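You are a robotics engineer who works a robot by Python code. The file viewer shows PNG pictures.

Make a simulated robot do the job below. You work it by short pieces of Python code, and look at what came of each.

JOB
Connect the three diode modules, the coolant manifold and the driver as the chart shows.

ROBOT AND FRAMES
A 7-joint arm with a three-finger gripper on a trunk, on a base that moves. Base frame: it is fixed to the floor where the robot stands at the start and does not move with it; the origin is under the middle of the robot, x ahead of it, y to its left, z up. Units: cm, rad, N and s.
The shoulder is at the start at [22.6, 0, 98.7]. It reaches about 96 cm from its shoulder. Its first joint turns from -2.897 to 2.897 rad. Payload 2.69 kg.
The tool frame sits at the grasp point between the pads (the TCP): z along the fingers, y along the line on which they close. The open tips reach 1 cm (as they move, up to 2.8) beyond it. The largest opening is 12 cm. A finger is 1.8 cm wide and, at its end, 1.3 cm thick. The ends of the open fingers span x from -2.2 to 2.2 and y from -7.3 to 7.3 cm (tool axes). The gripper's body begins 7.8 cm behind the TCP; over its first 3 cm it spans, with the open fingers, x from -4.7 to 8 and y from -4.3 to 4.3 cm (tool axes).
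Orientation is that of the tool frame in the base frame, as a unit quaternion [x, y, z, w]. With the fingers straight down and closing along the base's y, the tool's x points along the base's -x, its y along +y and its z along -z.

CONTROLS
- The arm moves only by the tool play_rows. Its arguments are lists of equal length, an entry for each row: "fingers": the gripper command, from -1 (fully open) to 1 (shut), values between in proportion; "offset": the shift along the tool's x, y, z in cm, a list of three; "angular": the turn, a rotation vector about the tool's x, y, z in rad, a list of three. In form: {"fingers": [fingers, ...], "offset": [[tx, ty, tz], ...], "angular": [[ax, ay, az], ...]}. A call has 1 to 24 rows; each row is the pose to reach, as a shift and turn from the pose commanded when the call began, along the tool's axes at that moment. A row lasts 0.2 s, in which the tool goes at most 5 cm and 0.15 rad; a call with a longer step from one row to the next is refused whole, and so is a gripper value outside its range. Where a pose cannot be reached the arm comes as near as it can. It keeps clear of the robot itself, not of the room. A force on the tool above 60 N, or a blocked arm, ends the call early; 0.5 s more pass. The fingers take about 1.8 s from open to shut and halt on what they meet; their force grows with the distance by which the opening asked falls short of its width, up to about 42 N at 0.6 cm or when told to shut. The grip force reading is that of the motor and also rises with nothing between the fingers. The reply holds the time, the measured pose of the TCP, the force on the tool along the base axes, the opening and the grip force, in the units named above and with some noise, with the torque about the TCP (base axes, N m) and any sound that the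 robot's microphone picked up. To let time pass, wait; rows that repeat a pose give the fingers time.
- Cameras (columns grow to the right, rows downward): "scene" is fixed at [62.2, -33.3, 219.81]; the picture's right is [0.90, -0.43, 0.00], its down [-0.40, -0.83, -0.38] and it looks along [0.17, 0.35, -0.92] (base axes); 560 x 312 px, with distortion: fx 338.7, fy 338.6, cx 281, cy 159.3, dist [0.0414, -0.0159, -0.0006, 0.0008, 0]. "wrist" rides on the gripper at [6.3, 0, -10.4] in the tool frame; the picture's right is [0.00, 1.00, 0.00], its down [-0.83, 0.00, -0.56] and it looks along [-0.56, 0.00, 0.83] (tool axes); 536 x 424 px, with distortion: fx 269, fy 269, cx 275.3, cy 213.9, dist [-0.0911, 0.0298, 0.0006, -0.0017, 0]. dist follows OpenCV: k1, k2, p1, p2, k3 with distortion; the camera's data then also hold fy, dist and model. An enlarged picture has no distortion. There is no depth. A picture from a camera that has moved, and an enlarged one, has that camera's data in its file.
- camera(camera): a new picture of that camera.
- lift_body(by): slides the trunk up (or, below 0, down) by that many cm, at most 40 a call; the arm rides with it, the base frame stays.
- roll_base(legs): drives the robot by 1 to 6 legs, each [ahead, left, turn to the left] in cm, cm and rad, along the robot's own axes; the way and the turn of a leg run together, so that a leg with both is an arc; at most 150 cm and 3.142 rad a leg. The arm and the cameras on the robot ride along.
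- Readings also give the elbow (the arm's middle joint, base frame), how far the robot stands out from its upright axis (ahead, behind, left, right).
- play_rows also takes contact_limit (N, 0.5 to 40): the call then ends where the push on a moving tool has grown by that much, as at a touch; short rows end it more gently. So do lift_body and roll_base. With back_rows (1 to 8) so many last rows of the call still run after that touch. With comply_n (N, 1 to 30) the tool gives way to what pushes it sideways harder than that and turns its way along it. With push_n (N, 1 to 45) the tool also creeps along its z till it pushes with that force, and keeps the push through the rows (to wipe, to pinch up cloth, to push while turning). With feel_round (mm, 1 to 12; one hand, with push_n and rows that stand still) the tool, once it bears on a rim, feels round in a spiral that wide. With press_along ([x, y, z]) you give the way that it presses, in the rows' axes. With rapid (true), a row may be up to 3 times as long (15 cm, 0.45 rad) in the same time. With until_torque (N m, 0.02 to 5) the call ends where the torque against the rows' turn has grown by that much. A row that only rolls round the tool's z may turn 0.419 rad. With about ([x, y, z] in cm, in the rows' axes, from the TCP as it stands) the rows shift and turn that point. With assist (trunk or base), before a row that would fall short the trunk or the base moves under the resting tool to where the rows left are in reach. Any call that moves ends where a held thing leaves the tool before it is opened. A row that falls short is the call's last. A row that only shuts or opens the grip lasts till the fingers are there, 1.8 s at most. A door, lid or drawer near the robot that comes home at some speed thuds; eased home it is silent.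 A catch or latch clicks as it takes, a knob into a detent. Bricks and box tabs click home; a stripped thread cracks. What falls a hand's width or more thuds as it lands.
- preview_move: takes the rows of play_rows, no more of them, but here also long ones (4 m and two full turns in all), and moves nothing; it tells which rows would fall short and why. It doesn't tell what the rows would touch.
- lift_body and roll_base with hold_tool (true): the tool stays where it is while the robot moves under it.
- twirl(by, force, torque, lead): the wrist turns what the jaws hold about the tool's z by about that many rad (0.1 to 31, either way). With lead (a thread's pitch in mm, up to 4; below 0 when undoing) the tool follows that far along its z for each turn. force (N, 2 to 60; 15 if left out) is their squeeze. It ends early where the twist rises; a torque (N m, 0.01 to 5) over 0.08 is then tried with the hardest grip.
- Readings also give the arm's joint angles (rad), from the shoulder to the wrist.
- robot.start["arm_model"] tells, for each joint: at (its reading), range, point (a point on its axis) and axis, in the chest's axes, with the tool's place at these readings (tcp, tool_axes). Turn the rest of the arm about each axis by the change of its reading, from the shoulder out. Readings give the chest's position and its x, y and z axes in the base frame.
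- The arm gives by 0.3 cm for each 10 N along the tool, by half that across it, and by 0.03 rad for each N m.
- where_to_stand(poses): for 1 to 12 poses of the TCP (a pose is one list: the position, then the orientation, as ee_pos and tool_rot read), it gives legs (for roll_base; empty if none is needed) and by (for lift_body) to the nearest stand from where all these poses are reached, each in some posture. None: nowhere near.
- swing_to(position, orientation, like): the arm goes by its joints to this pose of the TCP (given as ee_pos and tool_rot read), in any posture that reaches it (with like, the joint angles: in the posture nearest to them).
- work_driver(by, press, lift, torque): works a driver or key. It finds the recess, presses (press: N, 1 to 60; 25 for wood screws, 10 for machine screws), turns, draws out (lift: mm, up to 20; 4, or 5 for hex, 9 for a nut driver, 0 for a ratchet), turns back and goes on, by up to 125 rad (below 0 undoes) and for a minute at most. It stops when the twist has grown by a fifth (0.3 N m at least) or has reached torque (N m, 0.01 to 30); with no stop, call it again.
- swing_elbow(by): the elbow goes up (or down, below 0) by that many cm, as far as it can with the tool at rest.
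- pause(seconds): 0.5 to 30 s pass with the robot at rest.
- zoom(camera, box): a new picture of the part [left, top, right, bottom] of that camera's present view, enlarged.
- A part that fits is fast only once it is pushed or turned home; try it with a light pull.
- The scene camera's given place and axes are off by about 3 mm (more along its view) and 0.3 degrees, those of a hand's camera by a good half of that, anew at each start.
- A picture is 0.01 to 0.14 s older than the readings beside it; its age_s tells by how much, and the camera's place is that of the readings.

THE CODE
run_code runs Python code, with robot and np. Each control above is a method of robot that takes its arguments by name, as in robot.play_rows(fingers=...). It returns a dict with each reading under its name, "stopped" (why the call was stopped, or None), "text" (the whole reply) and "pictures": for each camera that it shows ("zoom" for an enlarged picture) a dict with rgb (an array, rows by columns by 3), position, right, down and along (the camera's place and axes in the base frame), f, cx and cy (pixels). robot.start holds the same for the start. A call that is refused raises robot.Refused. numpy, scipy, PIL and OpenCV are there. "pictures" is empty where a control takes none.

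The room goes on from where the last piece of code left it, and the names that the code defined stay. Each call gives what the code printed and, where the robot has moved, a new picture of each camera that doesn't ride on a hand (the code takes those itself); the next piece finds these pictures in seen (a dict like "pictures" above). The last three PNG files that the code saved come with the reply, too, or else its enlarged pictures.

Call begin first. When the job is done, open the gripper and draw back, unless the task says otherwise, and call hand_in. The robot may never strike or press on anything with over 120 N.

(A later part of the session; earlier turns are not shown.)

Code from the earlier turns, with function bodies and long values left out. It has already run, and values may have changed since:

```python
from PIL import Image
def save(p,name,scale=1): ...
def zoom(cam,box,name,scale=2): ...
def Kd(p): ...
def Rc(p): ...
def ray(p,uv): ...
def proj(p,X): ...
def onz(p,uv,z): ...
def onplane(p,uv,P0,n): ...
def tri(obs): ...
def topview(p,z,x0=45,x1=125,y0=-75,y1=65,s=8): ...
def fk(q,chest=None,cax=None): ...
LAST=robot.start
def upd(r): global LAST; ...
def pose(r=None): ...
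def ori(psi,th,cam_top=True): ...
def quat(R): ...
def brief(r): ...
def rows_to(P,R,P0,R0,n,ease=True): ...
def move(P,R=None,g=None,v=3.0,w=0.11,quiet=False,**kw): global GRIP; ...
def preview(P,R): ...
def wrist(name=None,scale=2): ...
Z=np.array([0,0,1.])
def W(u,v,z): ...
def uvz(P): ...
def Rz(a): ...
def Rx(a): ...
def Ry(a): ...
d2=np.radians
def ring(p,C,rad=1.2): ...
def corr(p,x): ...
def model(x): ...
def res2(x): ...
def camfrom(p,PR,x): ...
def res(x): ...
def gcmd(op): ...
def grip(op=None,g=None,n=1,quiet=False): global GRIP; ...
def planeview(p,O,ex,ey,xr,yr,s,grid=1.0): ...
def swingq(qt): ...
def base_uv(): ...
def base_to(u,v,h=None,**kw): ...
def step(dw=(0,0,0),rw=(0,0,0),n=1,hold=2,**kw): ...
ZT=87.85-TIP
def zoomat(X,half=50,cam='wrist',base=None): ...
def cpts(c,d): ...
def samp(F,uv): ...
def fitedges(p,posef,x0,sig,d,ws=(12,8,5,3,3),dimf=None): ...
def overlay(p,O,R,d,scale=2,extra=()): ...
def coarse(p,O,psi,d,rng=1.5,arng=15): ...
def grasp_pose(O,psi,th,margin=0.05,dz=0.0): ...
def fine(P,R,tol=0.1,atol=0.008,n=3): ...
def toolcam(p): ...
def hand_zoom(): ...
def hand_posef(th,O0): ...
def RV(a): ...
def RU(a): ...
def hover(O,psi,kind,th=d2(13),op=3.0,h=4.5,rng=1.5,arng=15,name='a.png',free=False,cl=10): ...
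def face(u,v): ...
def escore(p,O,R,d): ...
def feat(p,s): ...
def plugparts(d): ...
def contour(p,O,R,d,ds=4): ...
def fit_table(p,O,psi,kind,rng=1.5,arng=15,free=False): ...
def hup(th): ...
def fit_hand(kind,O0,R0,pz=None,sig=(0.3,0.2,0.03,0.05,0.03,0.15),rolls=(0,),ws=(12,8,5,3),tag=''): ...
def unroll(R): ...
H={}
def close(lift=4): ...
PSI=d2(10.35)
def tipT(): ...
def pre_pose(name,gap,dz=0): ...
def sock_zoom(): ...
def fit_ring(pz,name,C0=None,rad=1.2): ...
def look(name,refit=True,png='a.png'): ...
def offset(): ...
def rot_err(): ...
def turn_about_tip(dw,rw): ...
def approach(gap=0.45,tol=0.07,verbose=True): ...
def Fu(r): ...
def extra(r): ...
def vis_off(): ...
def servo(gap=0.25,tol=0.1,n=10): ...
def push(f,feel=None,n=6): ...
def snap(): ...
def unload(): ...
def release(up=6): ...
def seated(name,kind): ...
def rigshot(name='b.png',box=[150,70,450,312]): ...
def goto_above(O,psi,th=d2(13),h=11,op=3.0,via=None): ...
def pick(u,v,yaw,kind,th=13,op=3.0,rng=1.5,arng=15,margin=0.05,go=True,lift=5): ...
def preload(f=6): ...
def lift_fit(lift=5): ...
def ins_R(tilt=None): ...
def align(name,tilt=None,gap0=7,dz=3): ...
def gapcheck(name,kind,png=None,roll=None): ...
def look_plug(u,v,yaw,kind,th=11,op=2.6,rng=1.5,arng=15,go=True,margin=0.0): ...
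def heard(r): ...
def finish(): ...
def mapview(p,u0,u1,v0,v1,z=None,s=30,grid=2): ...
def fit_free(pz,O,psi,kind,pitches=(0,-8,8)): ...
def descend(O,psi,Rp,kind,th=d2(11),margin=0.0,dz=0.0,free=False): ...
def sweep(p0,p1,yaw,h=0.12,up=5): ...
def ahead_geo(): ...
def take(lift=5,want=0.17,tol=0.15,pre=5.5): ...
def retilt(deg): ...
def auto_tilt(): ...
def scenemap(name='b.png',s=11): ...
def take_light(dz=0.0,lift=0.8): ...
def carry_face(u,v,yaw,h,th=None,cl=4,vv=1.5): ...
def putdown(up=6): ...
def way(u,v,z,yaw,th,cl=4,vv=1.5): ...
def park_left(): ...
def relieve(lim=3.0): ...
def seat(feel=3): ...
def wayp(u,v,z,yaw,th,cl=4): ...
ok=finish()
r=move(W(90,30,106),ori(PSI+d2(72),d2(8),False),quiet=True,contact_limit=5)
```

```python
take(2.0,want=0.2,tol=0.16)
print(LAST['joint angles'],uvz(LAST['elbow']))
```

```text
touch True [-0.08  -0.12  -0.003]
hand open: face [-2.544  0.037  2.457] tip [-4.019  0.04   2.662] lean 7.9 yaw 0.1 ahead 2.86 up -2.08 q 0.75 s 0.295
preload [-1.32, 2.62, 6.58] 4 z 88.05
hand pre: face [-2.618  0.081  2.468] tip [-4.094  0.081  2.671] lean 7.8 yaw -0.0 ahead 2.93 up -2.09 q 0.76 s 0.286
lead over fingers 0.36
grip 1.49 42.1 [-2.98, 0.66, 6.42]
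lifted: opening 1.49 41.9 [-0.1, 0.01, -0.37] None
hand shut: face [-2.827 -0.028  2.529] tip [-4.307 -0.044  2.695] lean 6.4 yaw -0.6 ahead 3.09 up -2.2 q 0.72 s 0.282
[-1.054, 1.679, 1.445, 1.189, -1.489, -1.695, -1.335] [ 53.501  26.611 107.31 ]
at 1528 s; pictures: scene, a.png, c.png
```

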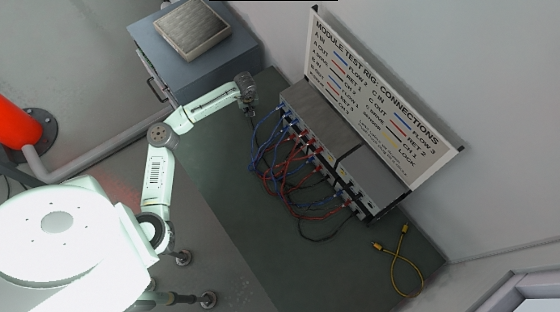

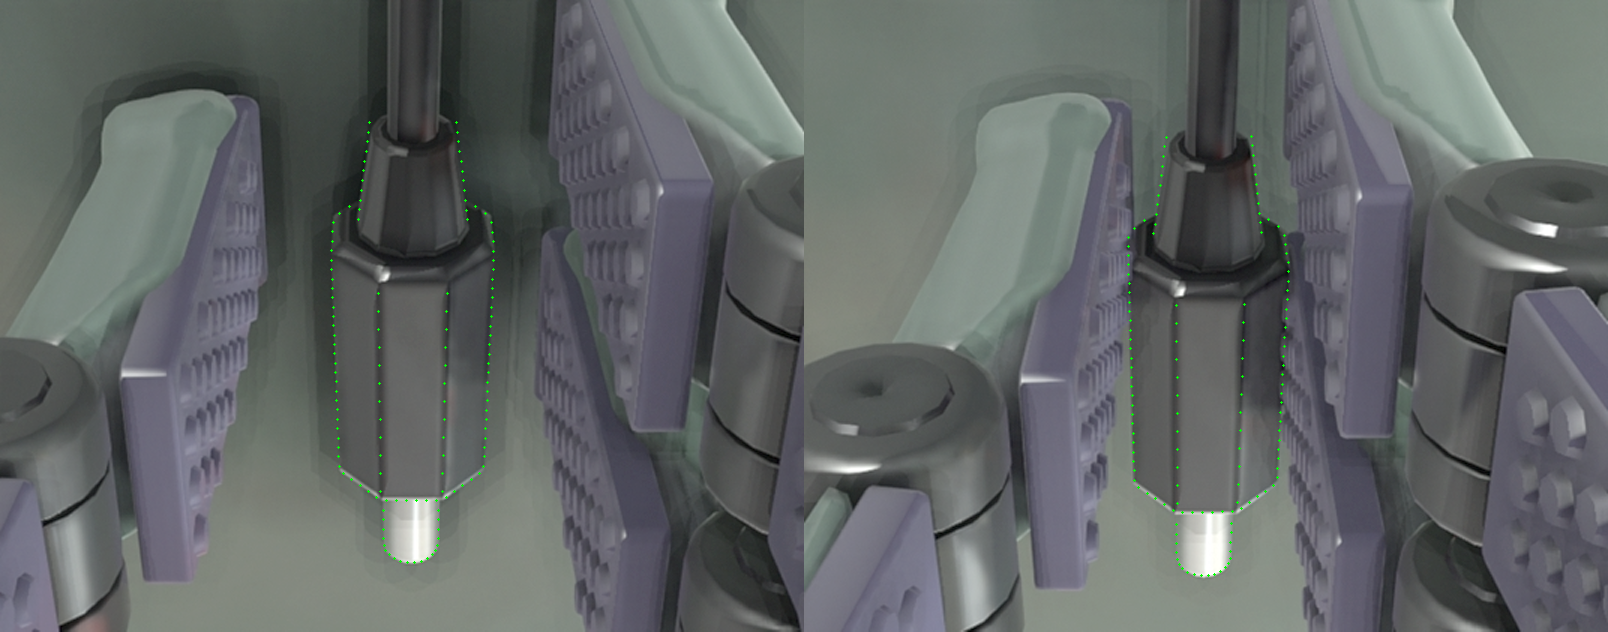

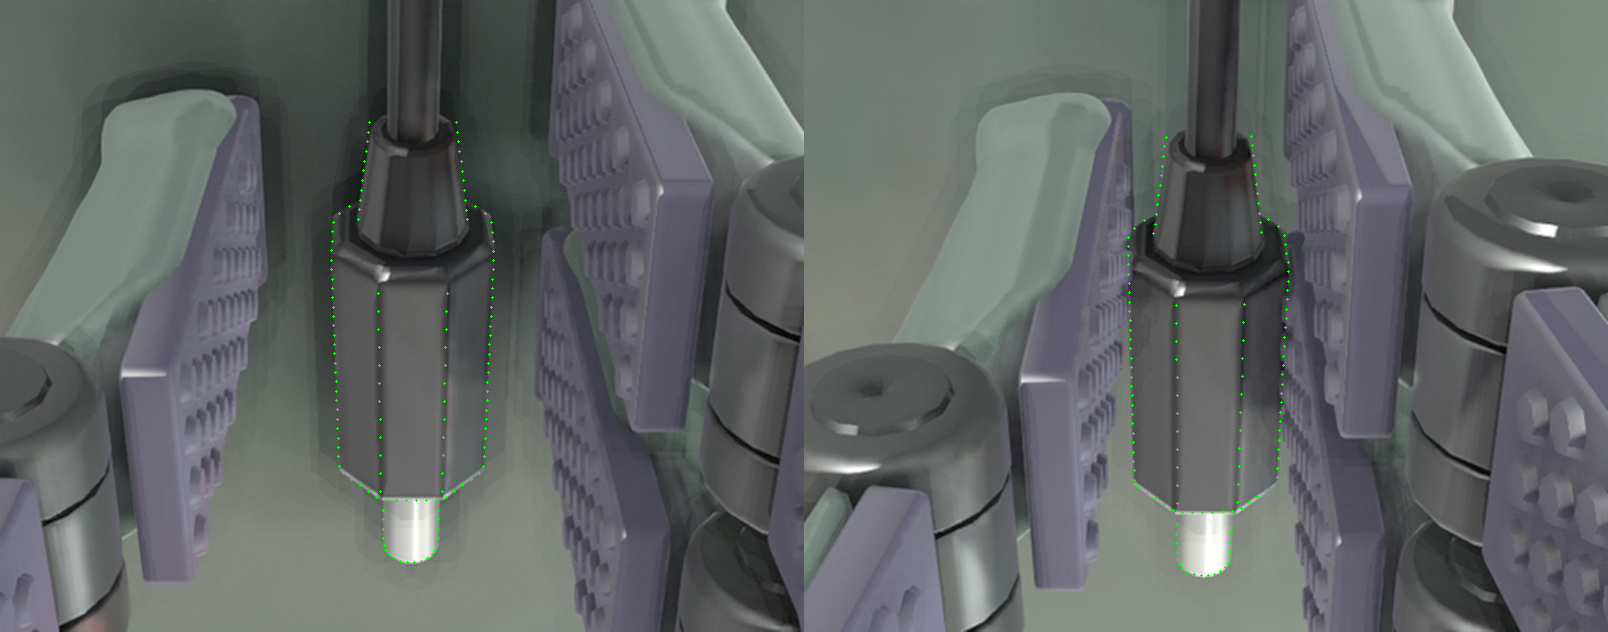

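```python
r=step(-Z*1.0,n=3,hold=0,contact_limit=3)
putdown()
look_plug(91.2,30.6,70,'black',th=8,margin=0.0,go=False)
take(2.0,want=0.1,tol=0.12)
```

```text
black face [91.413 30.692 86.193] yaw(rel) 67.8 pitch 0.1 roll -0.9 q 0.8 s 0.329
touch True [ 0.073  0.041 -0.053]
hand open: face [-2.232 -0.011  2.422] tip [-3.707 -0.014  2.627] lean 7.9 yaw -0.1 ahead 2.54 up -2.09 q 0.81 s 0.296
preload [1.0, 0.67, 6.14] 4 z 88.06
hand pre: face [-2.244 -0.038  2.415] tip [-3.72  -0.042  2.619] lean 7.9 yaw -0.1 ahead 2.55 up -2.09 q 0.83 s 0.294
lead over fingers -0.01
grip 1.48 41.8 [-2.91, 1.1, 5.99]
lifted: opening 1.48 41.5 [-0.17, 0.06, -0.06] None
hand shut: face [-2.316 -0.027  2.462] tip [-3.797 -0.055  2.63 ] lean 6.5 yaw -1.1 ahead 2.58 up -2.19 q 0.62 s 0.273
at 1550 s; pictures: scene, b.png, a.png, c.png
```

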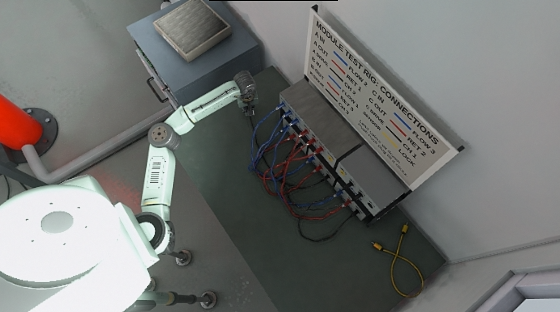

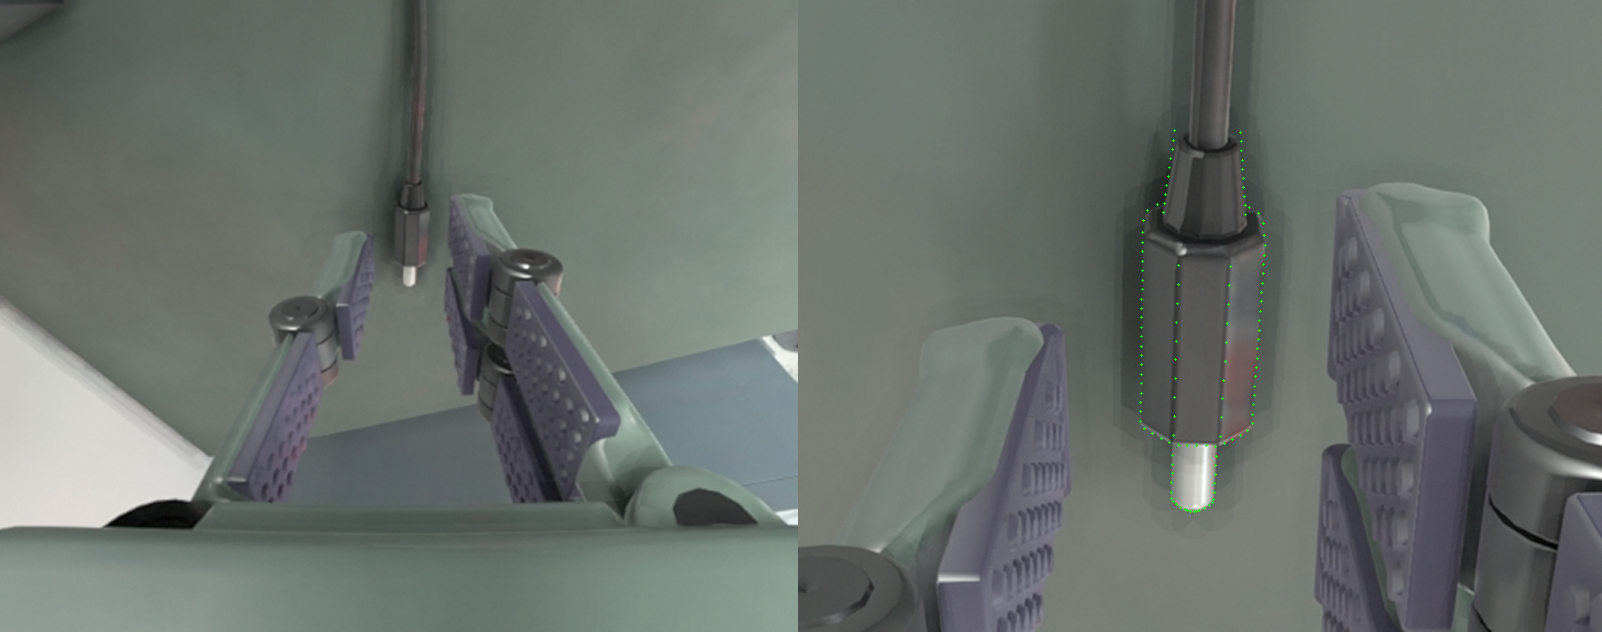

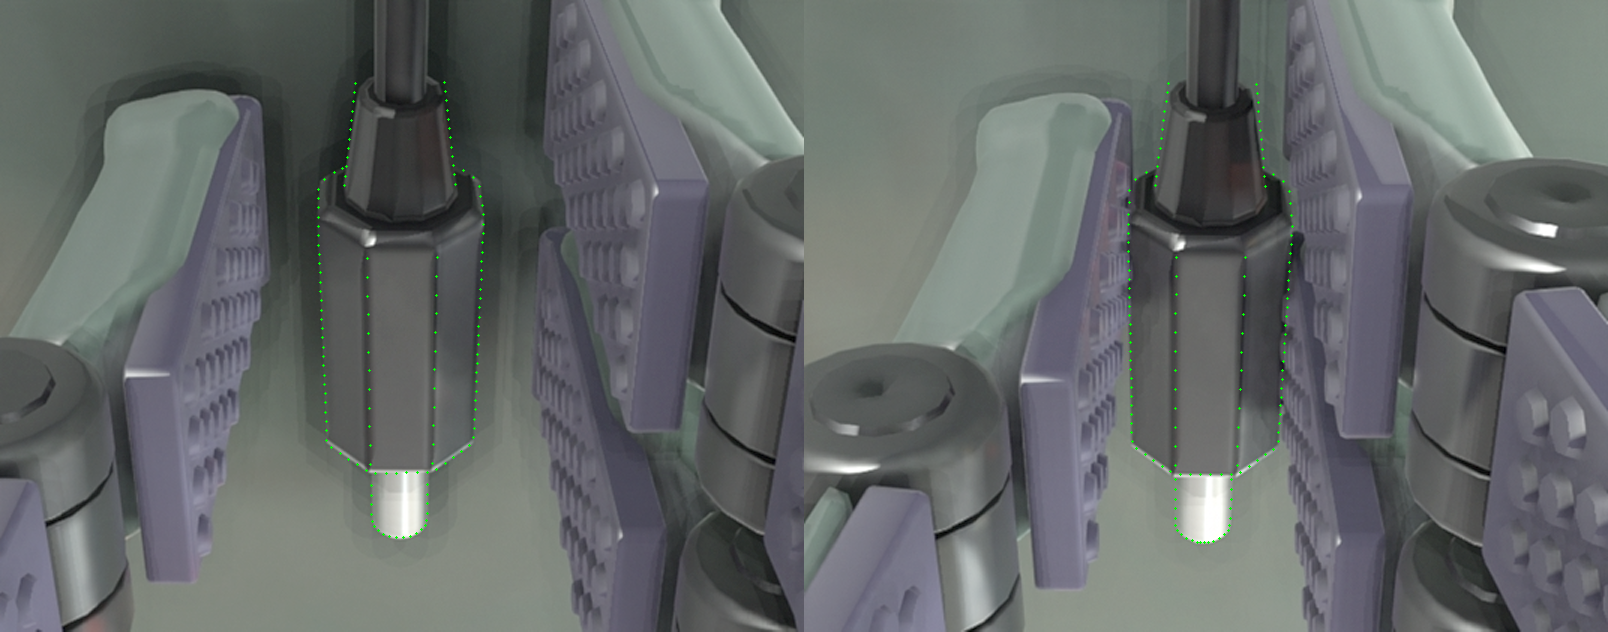

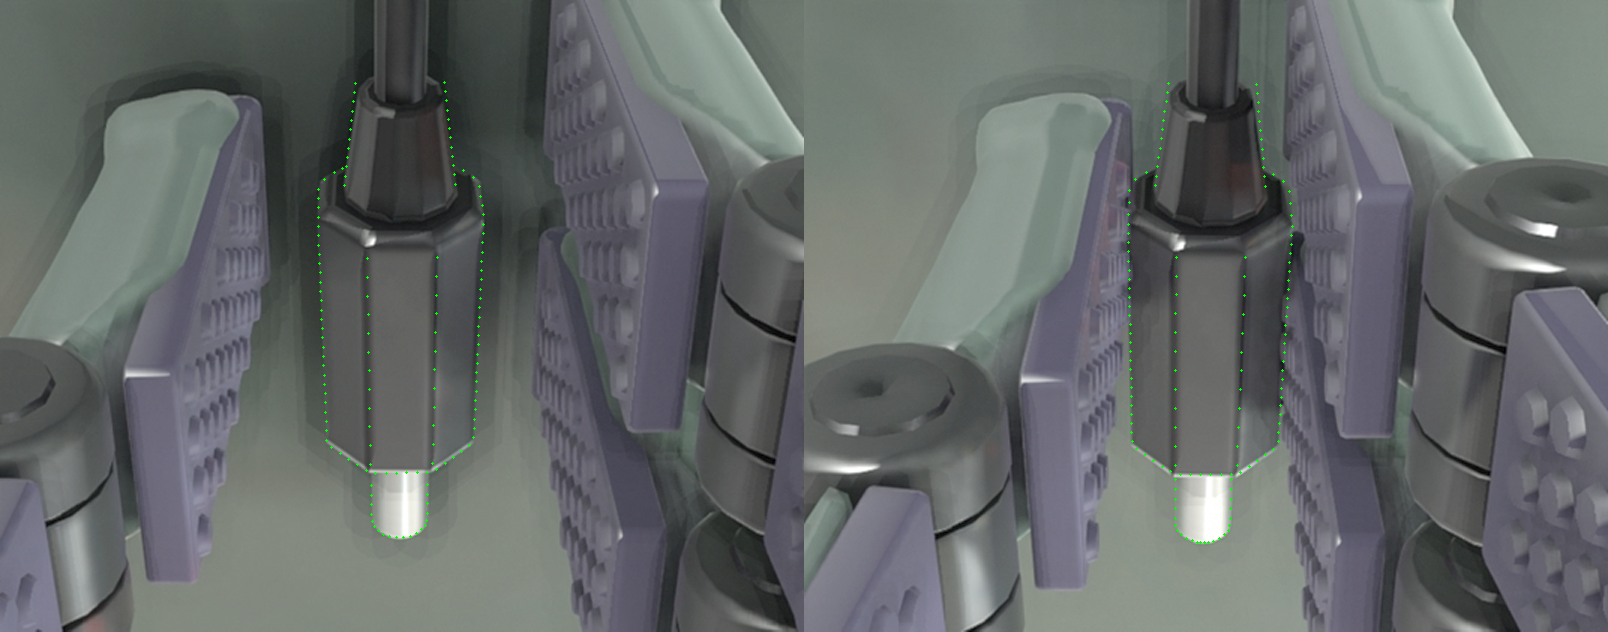

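```python
r=step(-Z*1.0,n=3,hold=0,contact_limit=3)
putdown()
look_plug(91.4,30.7,68,'black',th=8,margin=0.12,go=False)
take(2.0,want=0.18,tol=0.09)
```

```text
black face [91.282 30.604 86.195] yaw(rel) 66.8 pitch 0.0 roll 1.3 q 0.84 s 0.343
touch True [ 0.     0.011 -0.153]
hand open: face [-2.347 -0.069  2.412] tip [-3.823 -0.064  2.614] lean 7.8 yaw 0.2 ahead 2.65 up -2.07 q 0.76 s 0.291
preload [-0.86, 1.34, 6.41] 3 z 88.09
hand pre: face [-2.435 -0.082  2.424] tip [-3.911 -0.076  2.625] lean 7.8 yaw 0.2 ahead 2.74 up -2.07 q 0.78 s 0.291
lead over fingers 0.18
grip 1.49 42.0 [-1.64, 1.48, 3.67]
lifted: opening 1.49 41.5 [-0.2, -0.07, 0.17] None
hand shut: face [-2.538 -0.028  2.49 ] tip [-4.017 -0.05   2.667] lean 6.9 yaw -0.9 ahead 2.82 up -2.17 q 0.61 s 0.276
at 1571 s; pictures: scene, b.png, a.png, c.png
```

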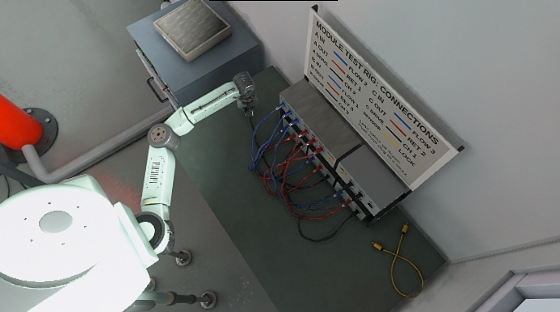

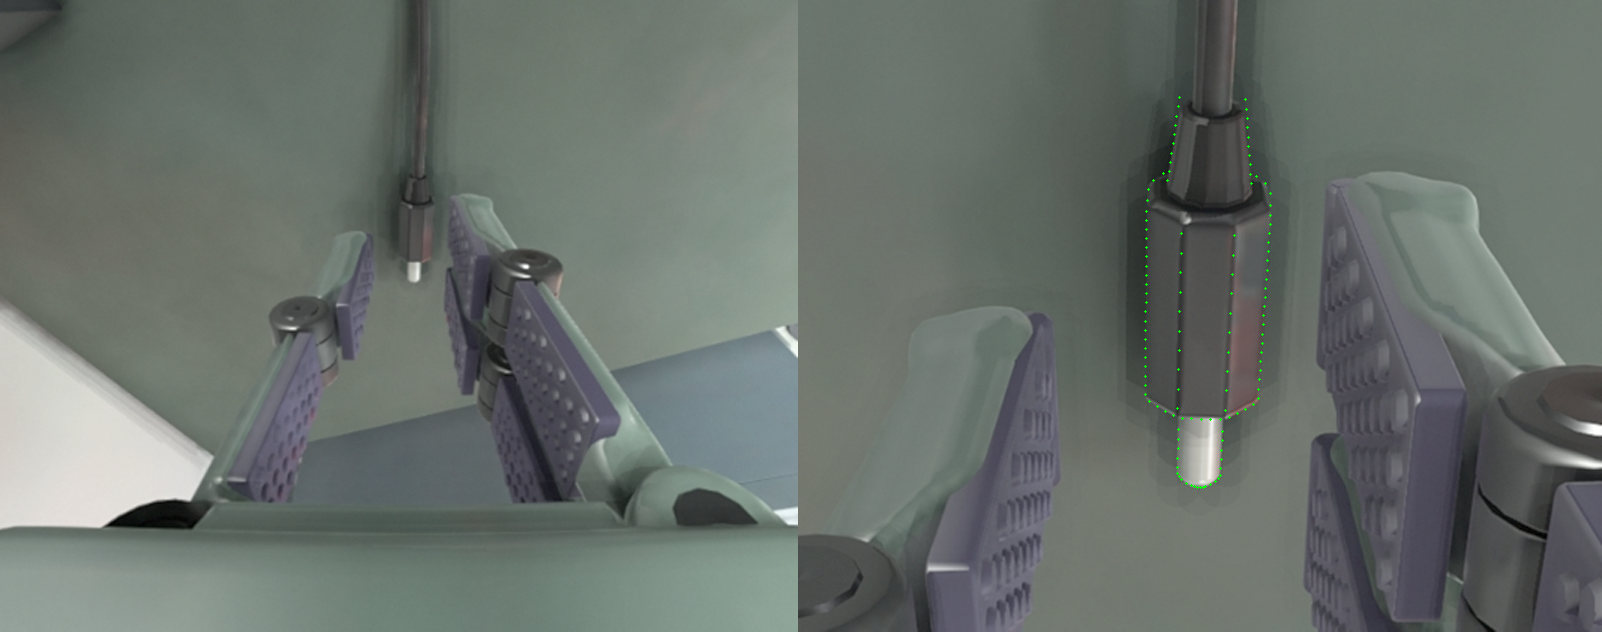

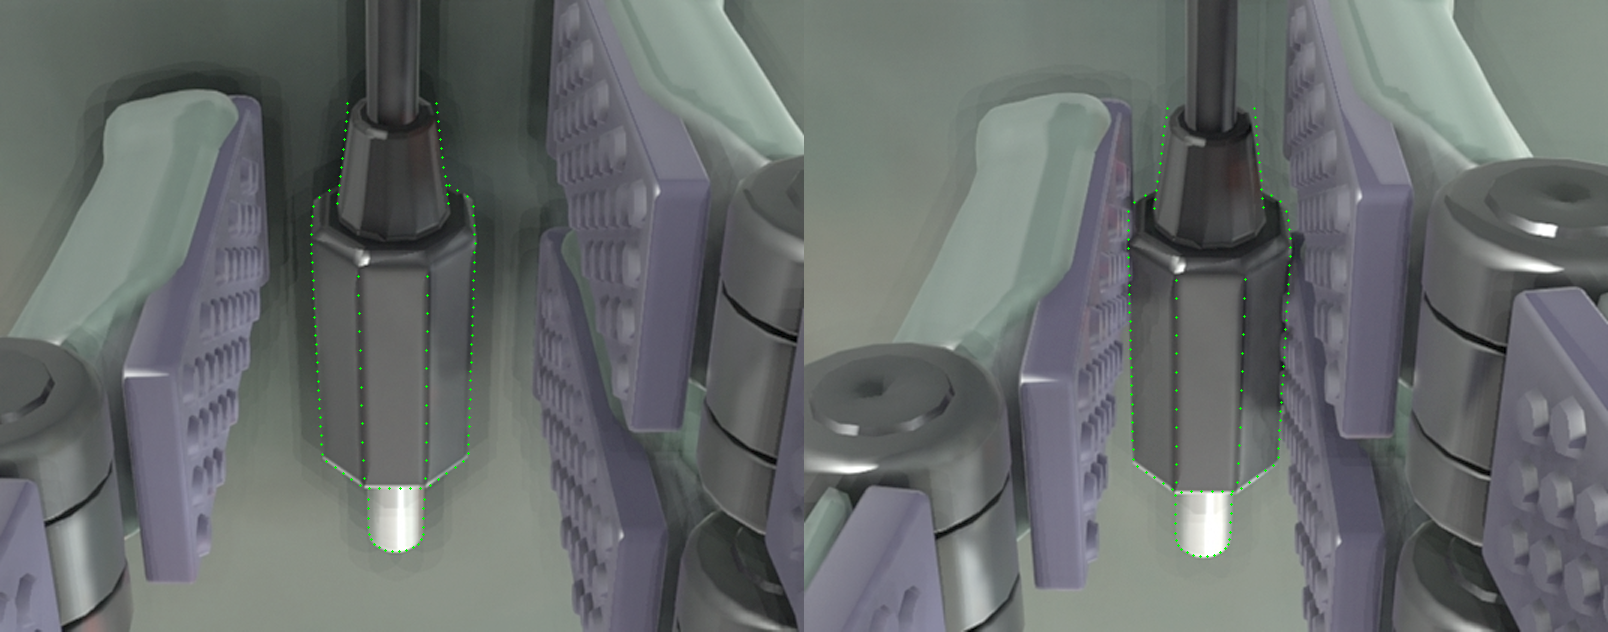

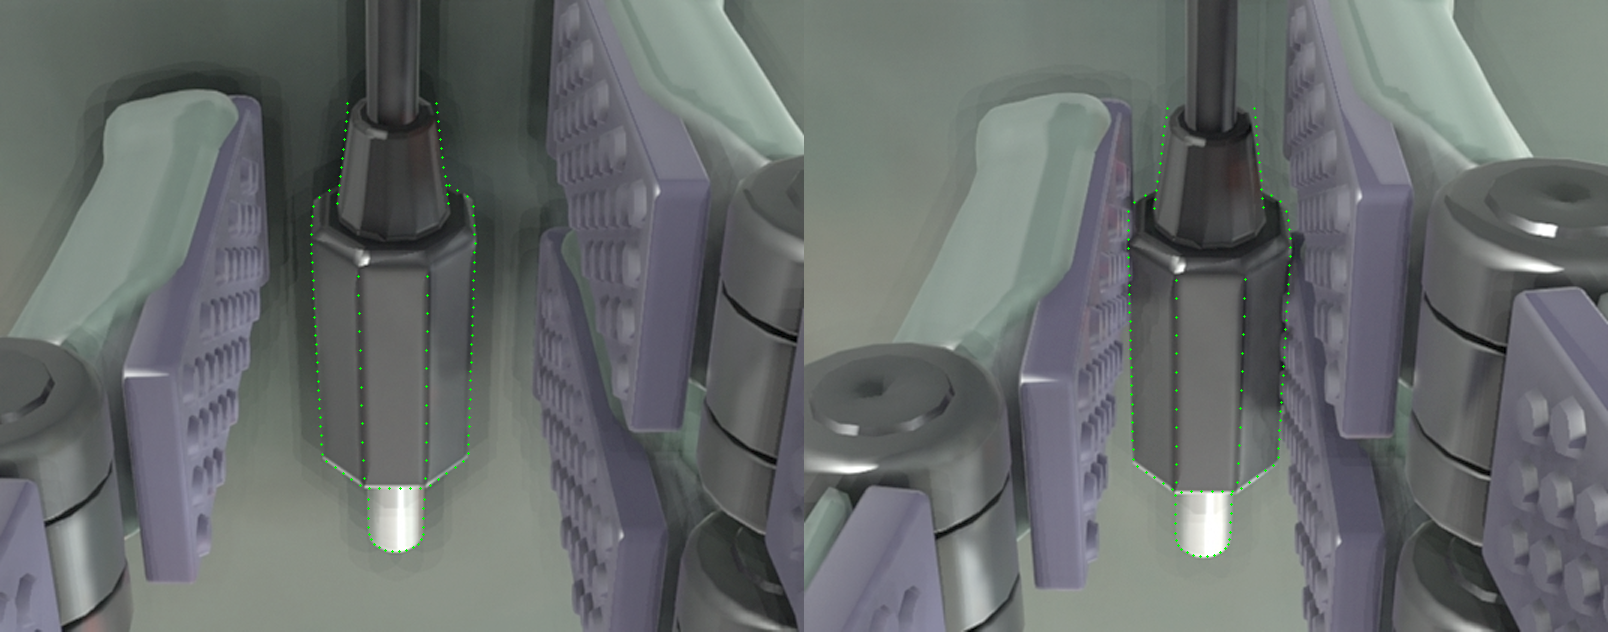

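```python
def cf(u,v,yaw,h,cl=4):
    R=ori(PSI+d2(yaw),H['pick'][4],False);P=W(u,v,ZT+0.75+h)-R@H['O']
    t=preview(P,R)
    if 'every row' not in t: print((u,v,yaw,h),t[:300]);raise RuntimeError('reach')
    carry_face(u,v,yaw,h,cl=cl)
try:
    cf(82,32,85,2)
    cf(73,29,100,2)
    r=base_to(1,-6,contact_limit=5);print(Fu(LAST))
    cf(60,18,108,2)
except RuntimeError as e: print('ERR',e)
print(LAST['joint angles'])
z=robot.zoom(camera='scene',box=[190,100,380,270])['pictures']['zoom'];save(z,'b.png',1.6)
```

```text
at [82.341 32.054 88.495] F [ 0.268 -0.76  -0.4  ] open 1.49
  at [72.962 28.99  88.111] F [-0.456  0.287 -0.7  ] open 1.49
t=1581.5 p=[59.24, 33.9, 90.26] F=[0.3, 0.0, -0.2] open=1.49 g=41.7 q=[-1.487, 1.765, 1.447, 1.812, -1.67, -1.714, -2.086] el=[24.43, 33.45, 110.49]
  base (array([ 0.733, -6.172]), 0.181) tool [64.367 22.705 90.26 ]
[ 0.295 -0.054 -0.2  ]
  at [59.999 17.853 88.081] F [ 0.367  0.34  -0.6  ] open 1.49
[-1.496, 1.782, 1.41, 2.037, -1.742, -1.724, -2.44]
at 1585 s; pictures: scene, b.png
```

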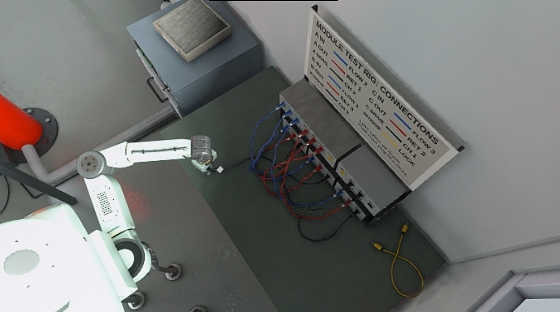

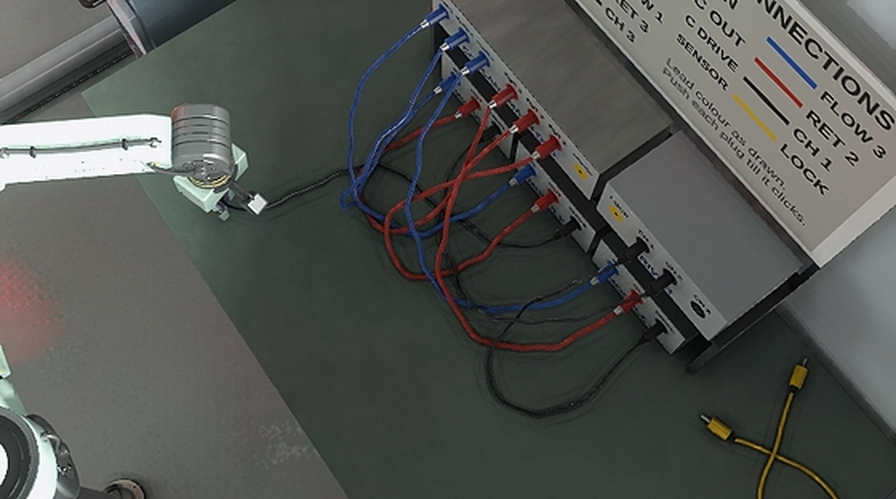

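```python
z=robot.zoom(camera='scene',box=[245,140,325,195])['pictures']['zoom']
im=z['rgb'].astype(float);im=(255*(im/255)**0.7).astype(np.uint8)
Image.fromarray(im).resize((im.shape[1]*2,im.shape[0]*2),Image.LANCZOS).save('b.png')
w=wrist('a.png')
```

```text
at 1586 s; pictures: b.png, a.png
```

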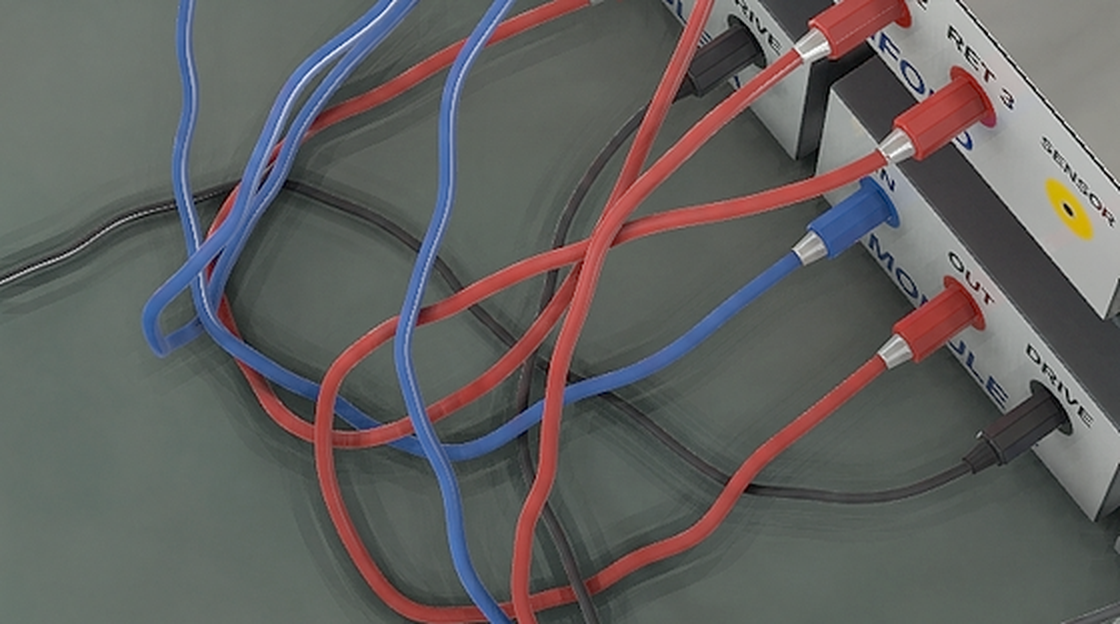

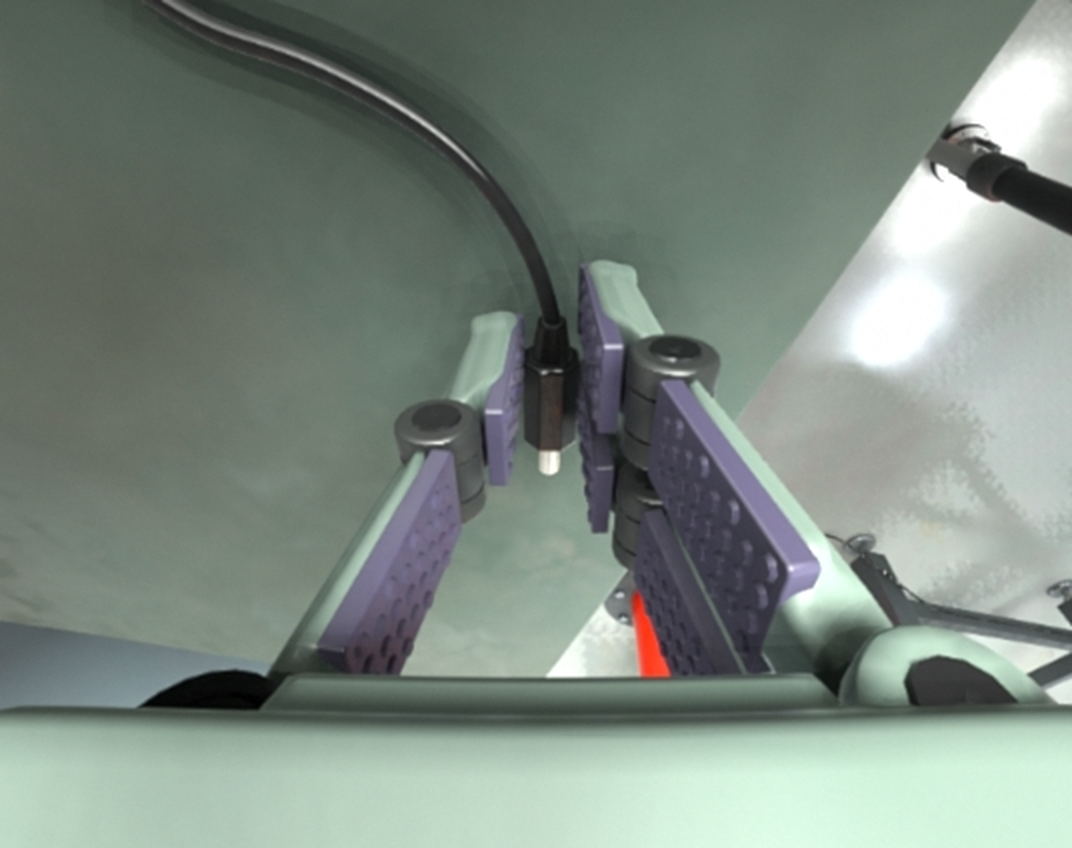

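```python
r=base_to(-1,-18,contact_limit=4);print(Fu(LAST))
z1=robot.zoom(camera='scene',box=[210,120,370,260])['pictures']['zoom']
r=base_to(-1,-29,contact_limit=4);print(Fu(LAST))
z2=robot.zoom(camera='scene',box=[210,120,370,260])['pictures']['zoom']
im=np.hstack([z1['rgb'],z2['rgb']]).astype(float);im=(255*(im/255)**0.75).astype(np.uint8)
Image.fromarray(im).resize((int(im.shape[1]*1.7),int(im.shape[0]*1.7)),Image.LANCZOS).save('b.png')
```

```text
t=1588.8 p=[57.69, 14.02, 90.13] F=[-0.4, 0.1, -0.5] open=1.49 g=42.0 q=[-1.496, 1.782, 1.408, 2.037, -1.744, -1.726, -2.442] el=[24.71, 21.41, 110.98]
  base (array([ -0.712, -18.371]), 0.186) tool [59.27   3.427 90.13 ]
[-0.376  0.17  -0.5  ]
t=1591.5 p=[59.23, 3.43, 90.15] F=[0.0, 0.0, -1.1] open=1.49 g=41.8 q=[-1.496, 1.782, 1.408, 2.037, -1.744, -1.726, -2.442] el=[26.07, 10.67, 110.98]
  base (array([ -1.023, -28.703]), 0.179) tool [58.882 -7.267 90.15 ]
[ 0.   0.  -1.1]
at 1592 s; pictures: scene, b.png
```

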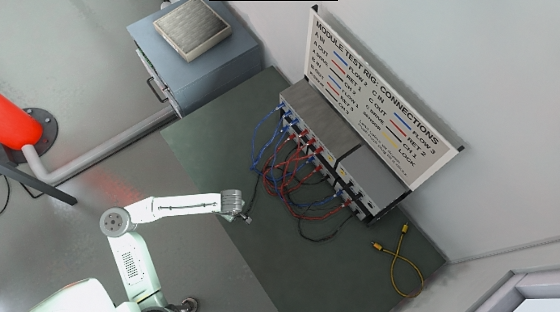

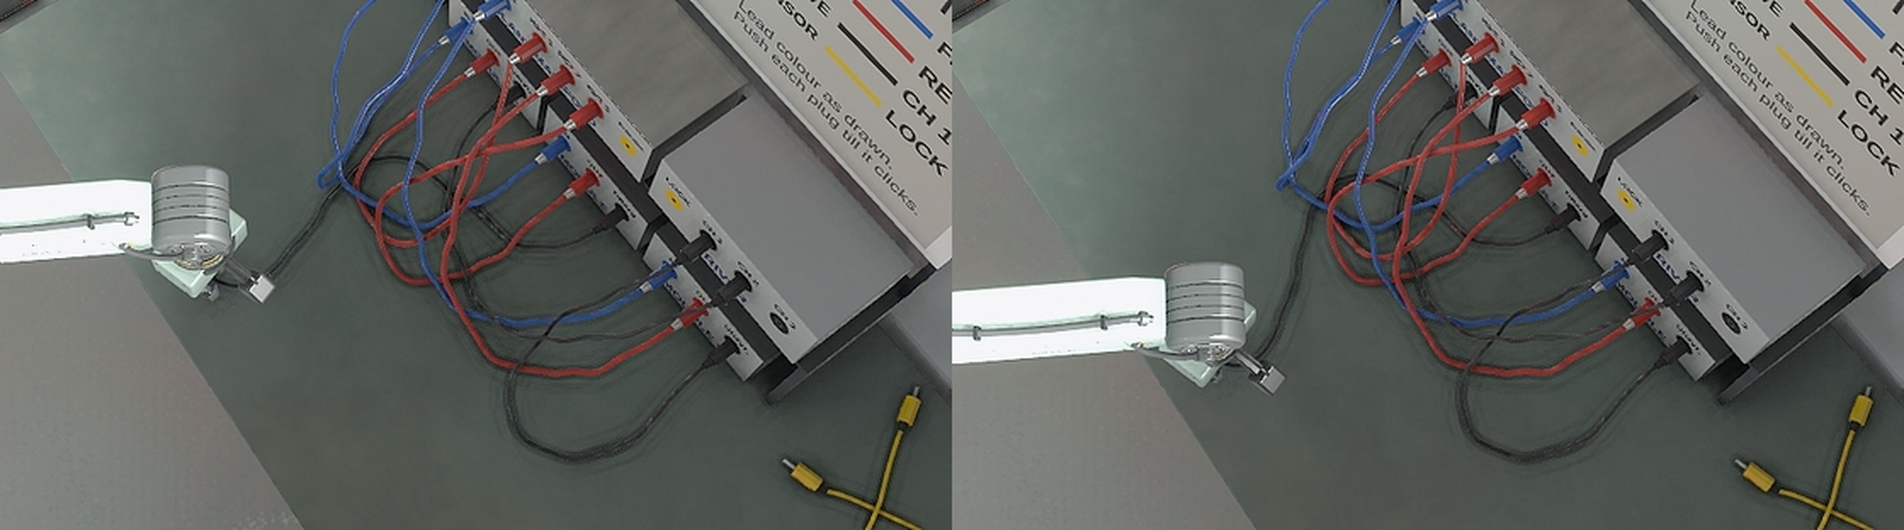

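```python
ims=[]
try:
    cf(56.5,-14,108,2.5)
    ims.append(robot.zoom(camera='scene',box=[220,130,380,280])['pictures']['zoom']['rgb'])
    cf(56.5,-23,100,3)
    ims.append(robot.zoom(camera='scene',box=[220,130,380,280])['pictures']['zoom']['rgb'])
except RuntimeError as e: print('ERR',e)
print(LAST['joint angles'])
if ims:
    im=np.hstack(ims).astype(float);im=(255*(im/255)**0.75).astype(np.uint8)
    Image.fromarray(im).resize((int(im.shape[1]*1.7),int(im.shape[0]*1.7)),Image.LANCZOS).save('b.png')
```

```text
at [ 56.617 -14.023  88.731] F [ 0.654  0.796 -0.7  ] open 1.49
  at [ 56.506 -22.745  89.155] F [ 1.503  0.437 -0.4  ] open 1.49
[-1.175, 1.855, 1.353, 2.241, -1.885, -1.695, -2.838]
at 1600 s; pictures: scene, b.png
```

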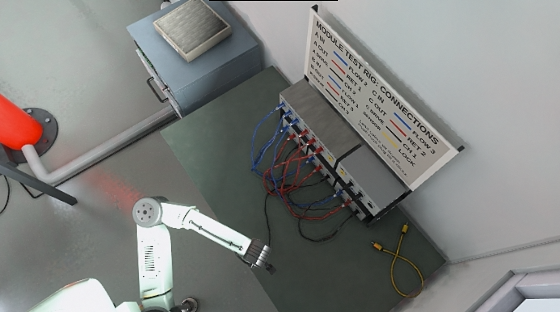

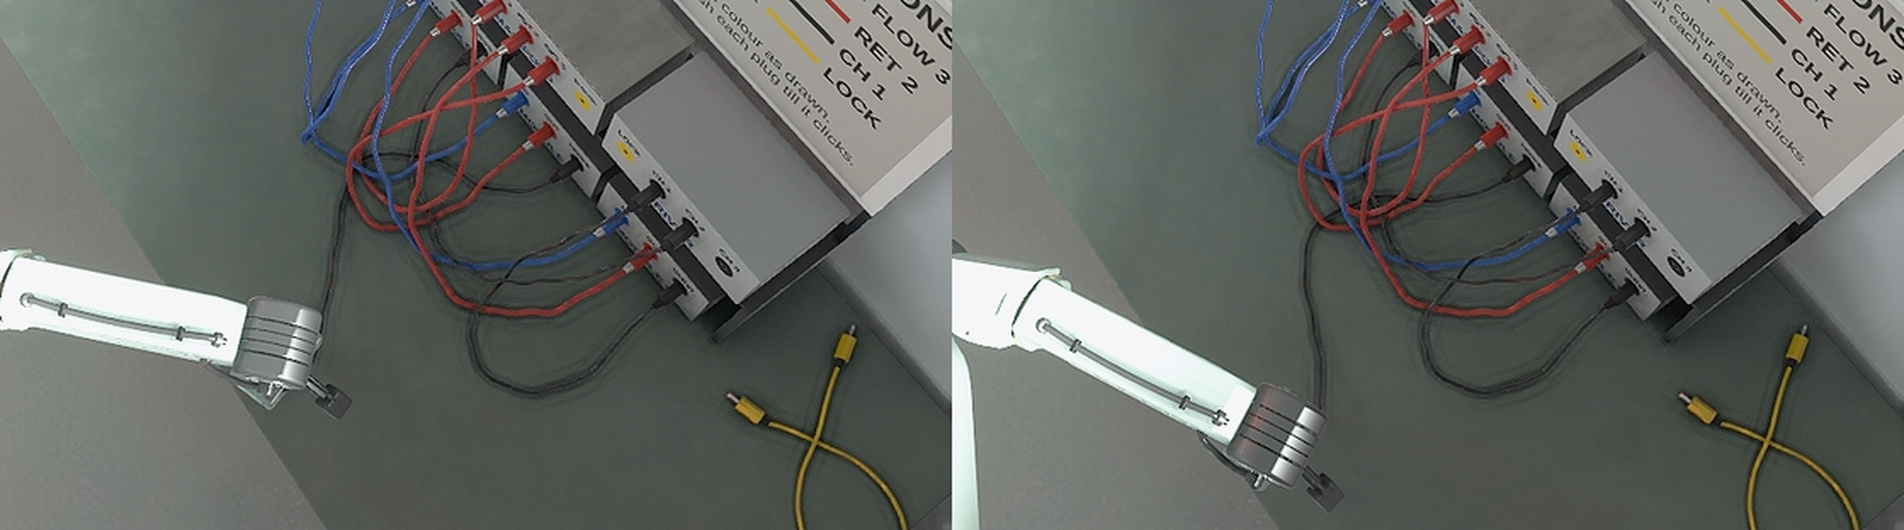

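```python
ims=[]
try:
    cf(57.5,-32,88,4)
    ims.append(robot.zoom(camera='scene',box=[220,140,390,300])['pictures']['zoom']['rgb'])
    cf(61,-40,70,6)
    ims.append(robot.zoom(camera='scene',box=[220,140,390,300])['pictures']['zoom']['rgb'])
except RuntimeError as e: print('ERR',e)
print(LAST['joint angles'])
if ims:
    im=np.hstack(ims).astype(float);im=(255*(im/255)**0.75).astype(np.uint8)
    Image.fromarray(im).resize((int(im.shape[1]*1.7),int(im.shape[0]*1.7)),Image.LANCZOS).save('b.png')
w=wrist('a.png')
```

```text
at [ 57.393 -32.303  90.104] F [ 0.08  -0.116 -0.7  ] open 1.49
  at [ 60.876 -39.932  92.279] F [ 0.179 -0.134  0.2  ] open 1.49
[-0.67, 1.918, 1.36, 2.053, -1.904, -1.712, -2.641]
at 1608 s; pictures: scene, b.png, a.png
```

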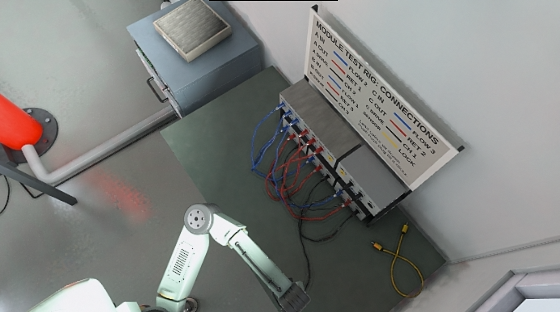

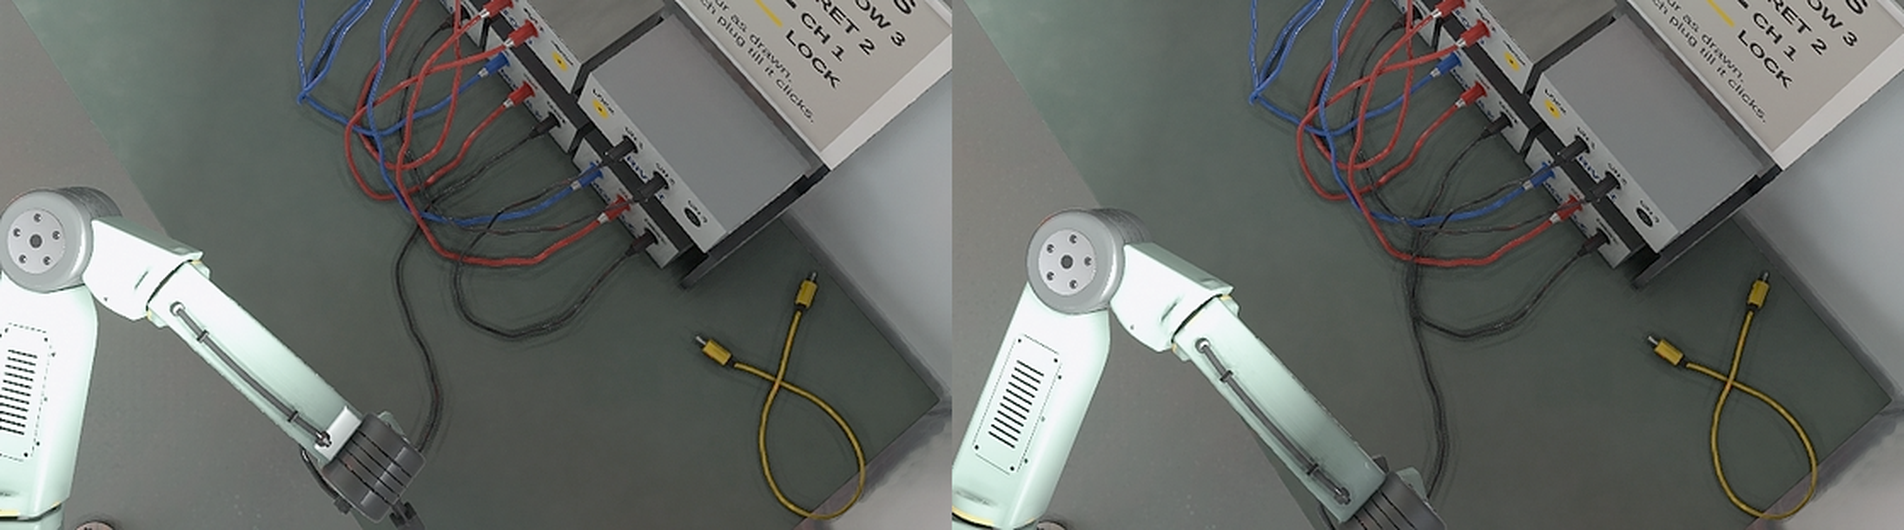

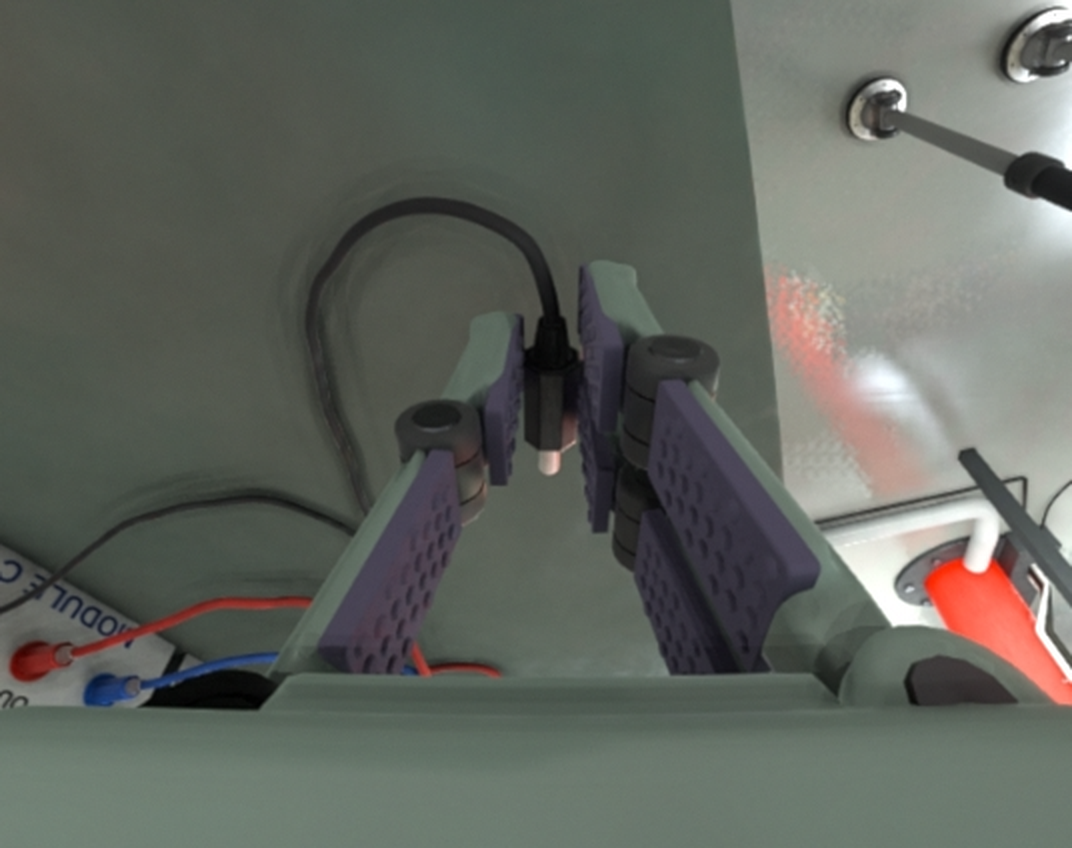

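```python
try:
    wayp(65,-41,103,45,12)
    r=base_to(7,-27,contact_limit=4);print(Fu(LAST))
    wayp(76,-39,111,15,20)
except RuntimeError as e: print('ERR',e)
z=robot.zoom(camera='scene',box=[230,140,400,290])['pictures']['zoom'];save(z,'b.png',2.2)
w=wrist('a.png')
```

```text
way [ 65.118 -41.088 103.18 ] F [-0.733  0.439 -0.3  ] open 1.49 q [-0.656, 1.965, 1.229, 1.848, -1.869, -1.862, -2.047] elbow [ 49.763 -11.447 117.58 ]
t=1614.5 p=[79.13, -25.61, 103.17] F=[-0.5, 1.0, 0.4] open=1.49 g=41.9 q=[-0.656, 1.965, 1.23, 1.85, -1.868, -1.862, -2.049] el=[58.72, 0.66, 117.66]
  base (array([  7.518, -27.132]), 0.179) tool [ 73.241 -39.41  103.17 ]
[-0.312  1.074  0.4  ]
  way [ 75.801 -39.145 111.09 ] F [-0.322  0.465 -0.7  ] open 1.49 q [-0.675, 2.002, 1.077, 1.778, -1.759, -1.887, -1.454] elbow [ 56.501  -9.729 119.38 ]
at 1618 s; pictures: scene, b.png, a.png
```

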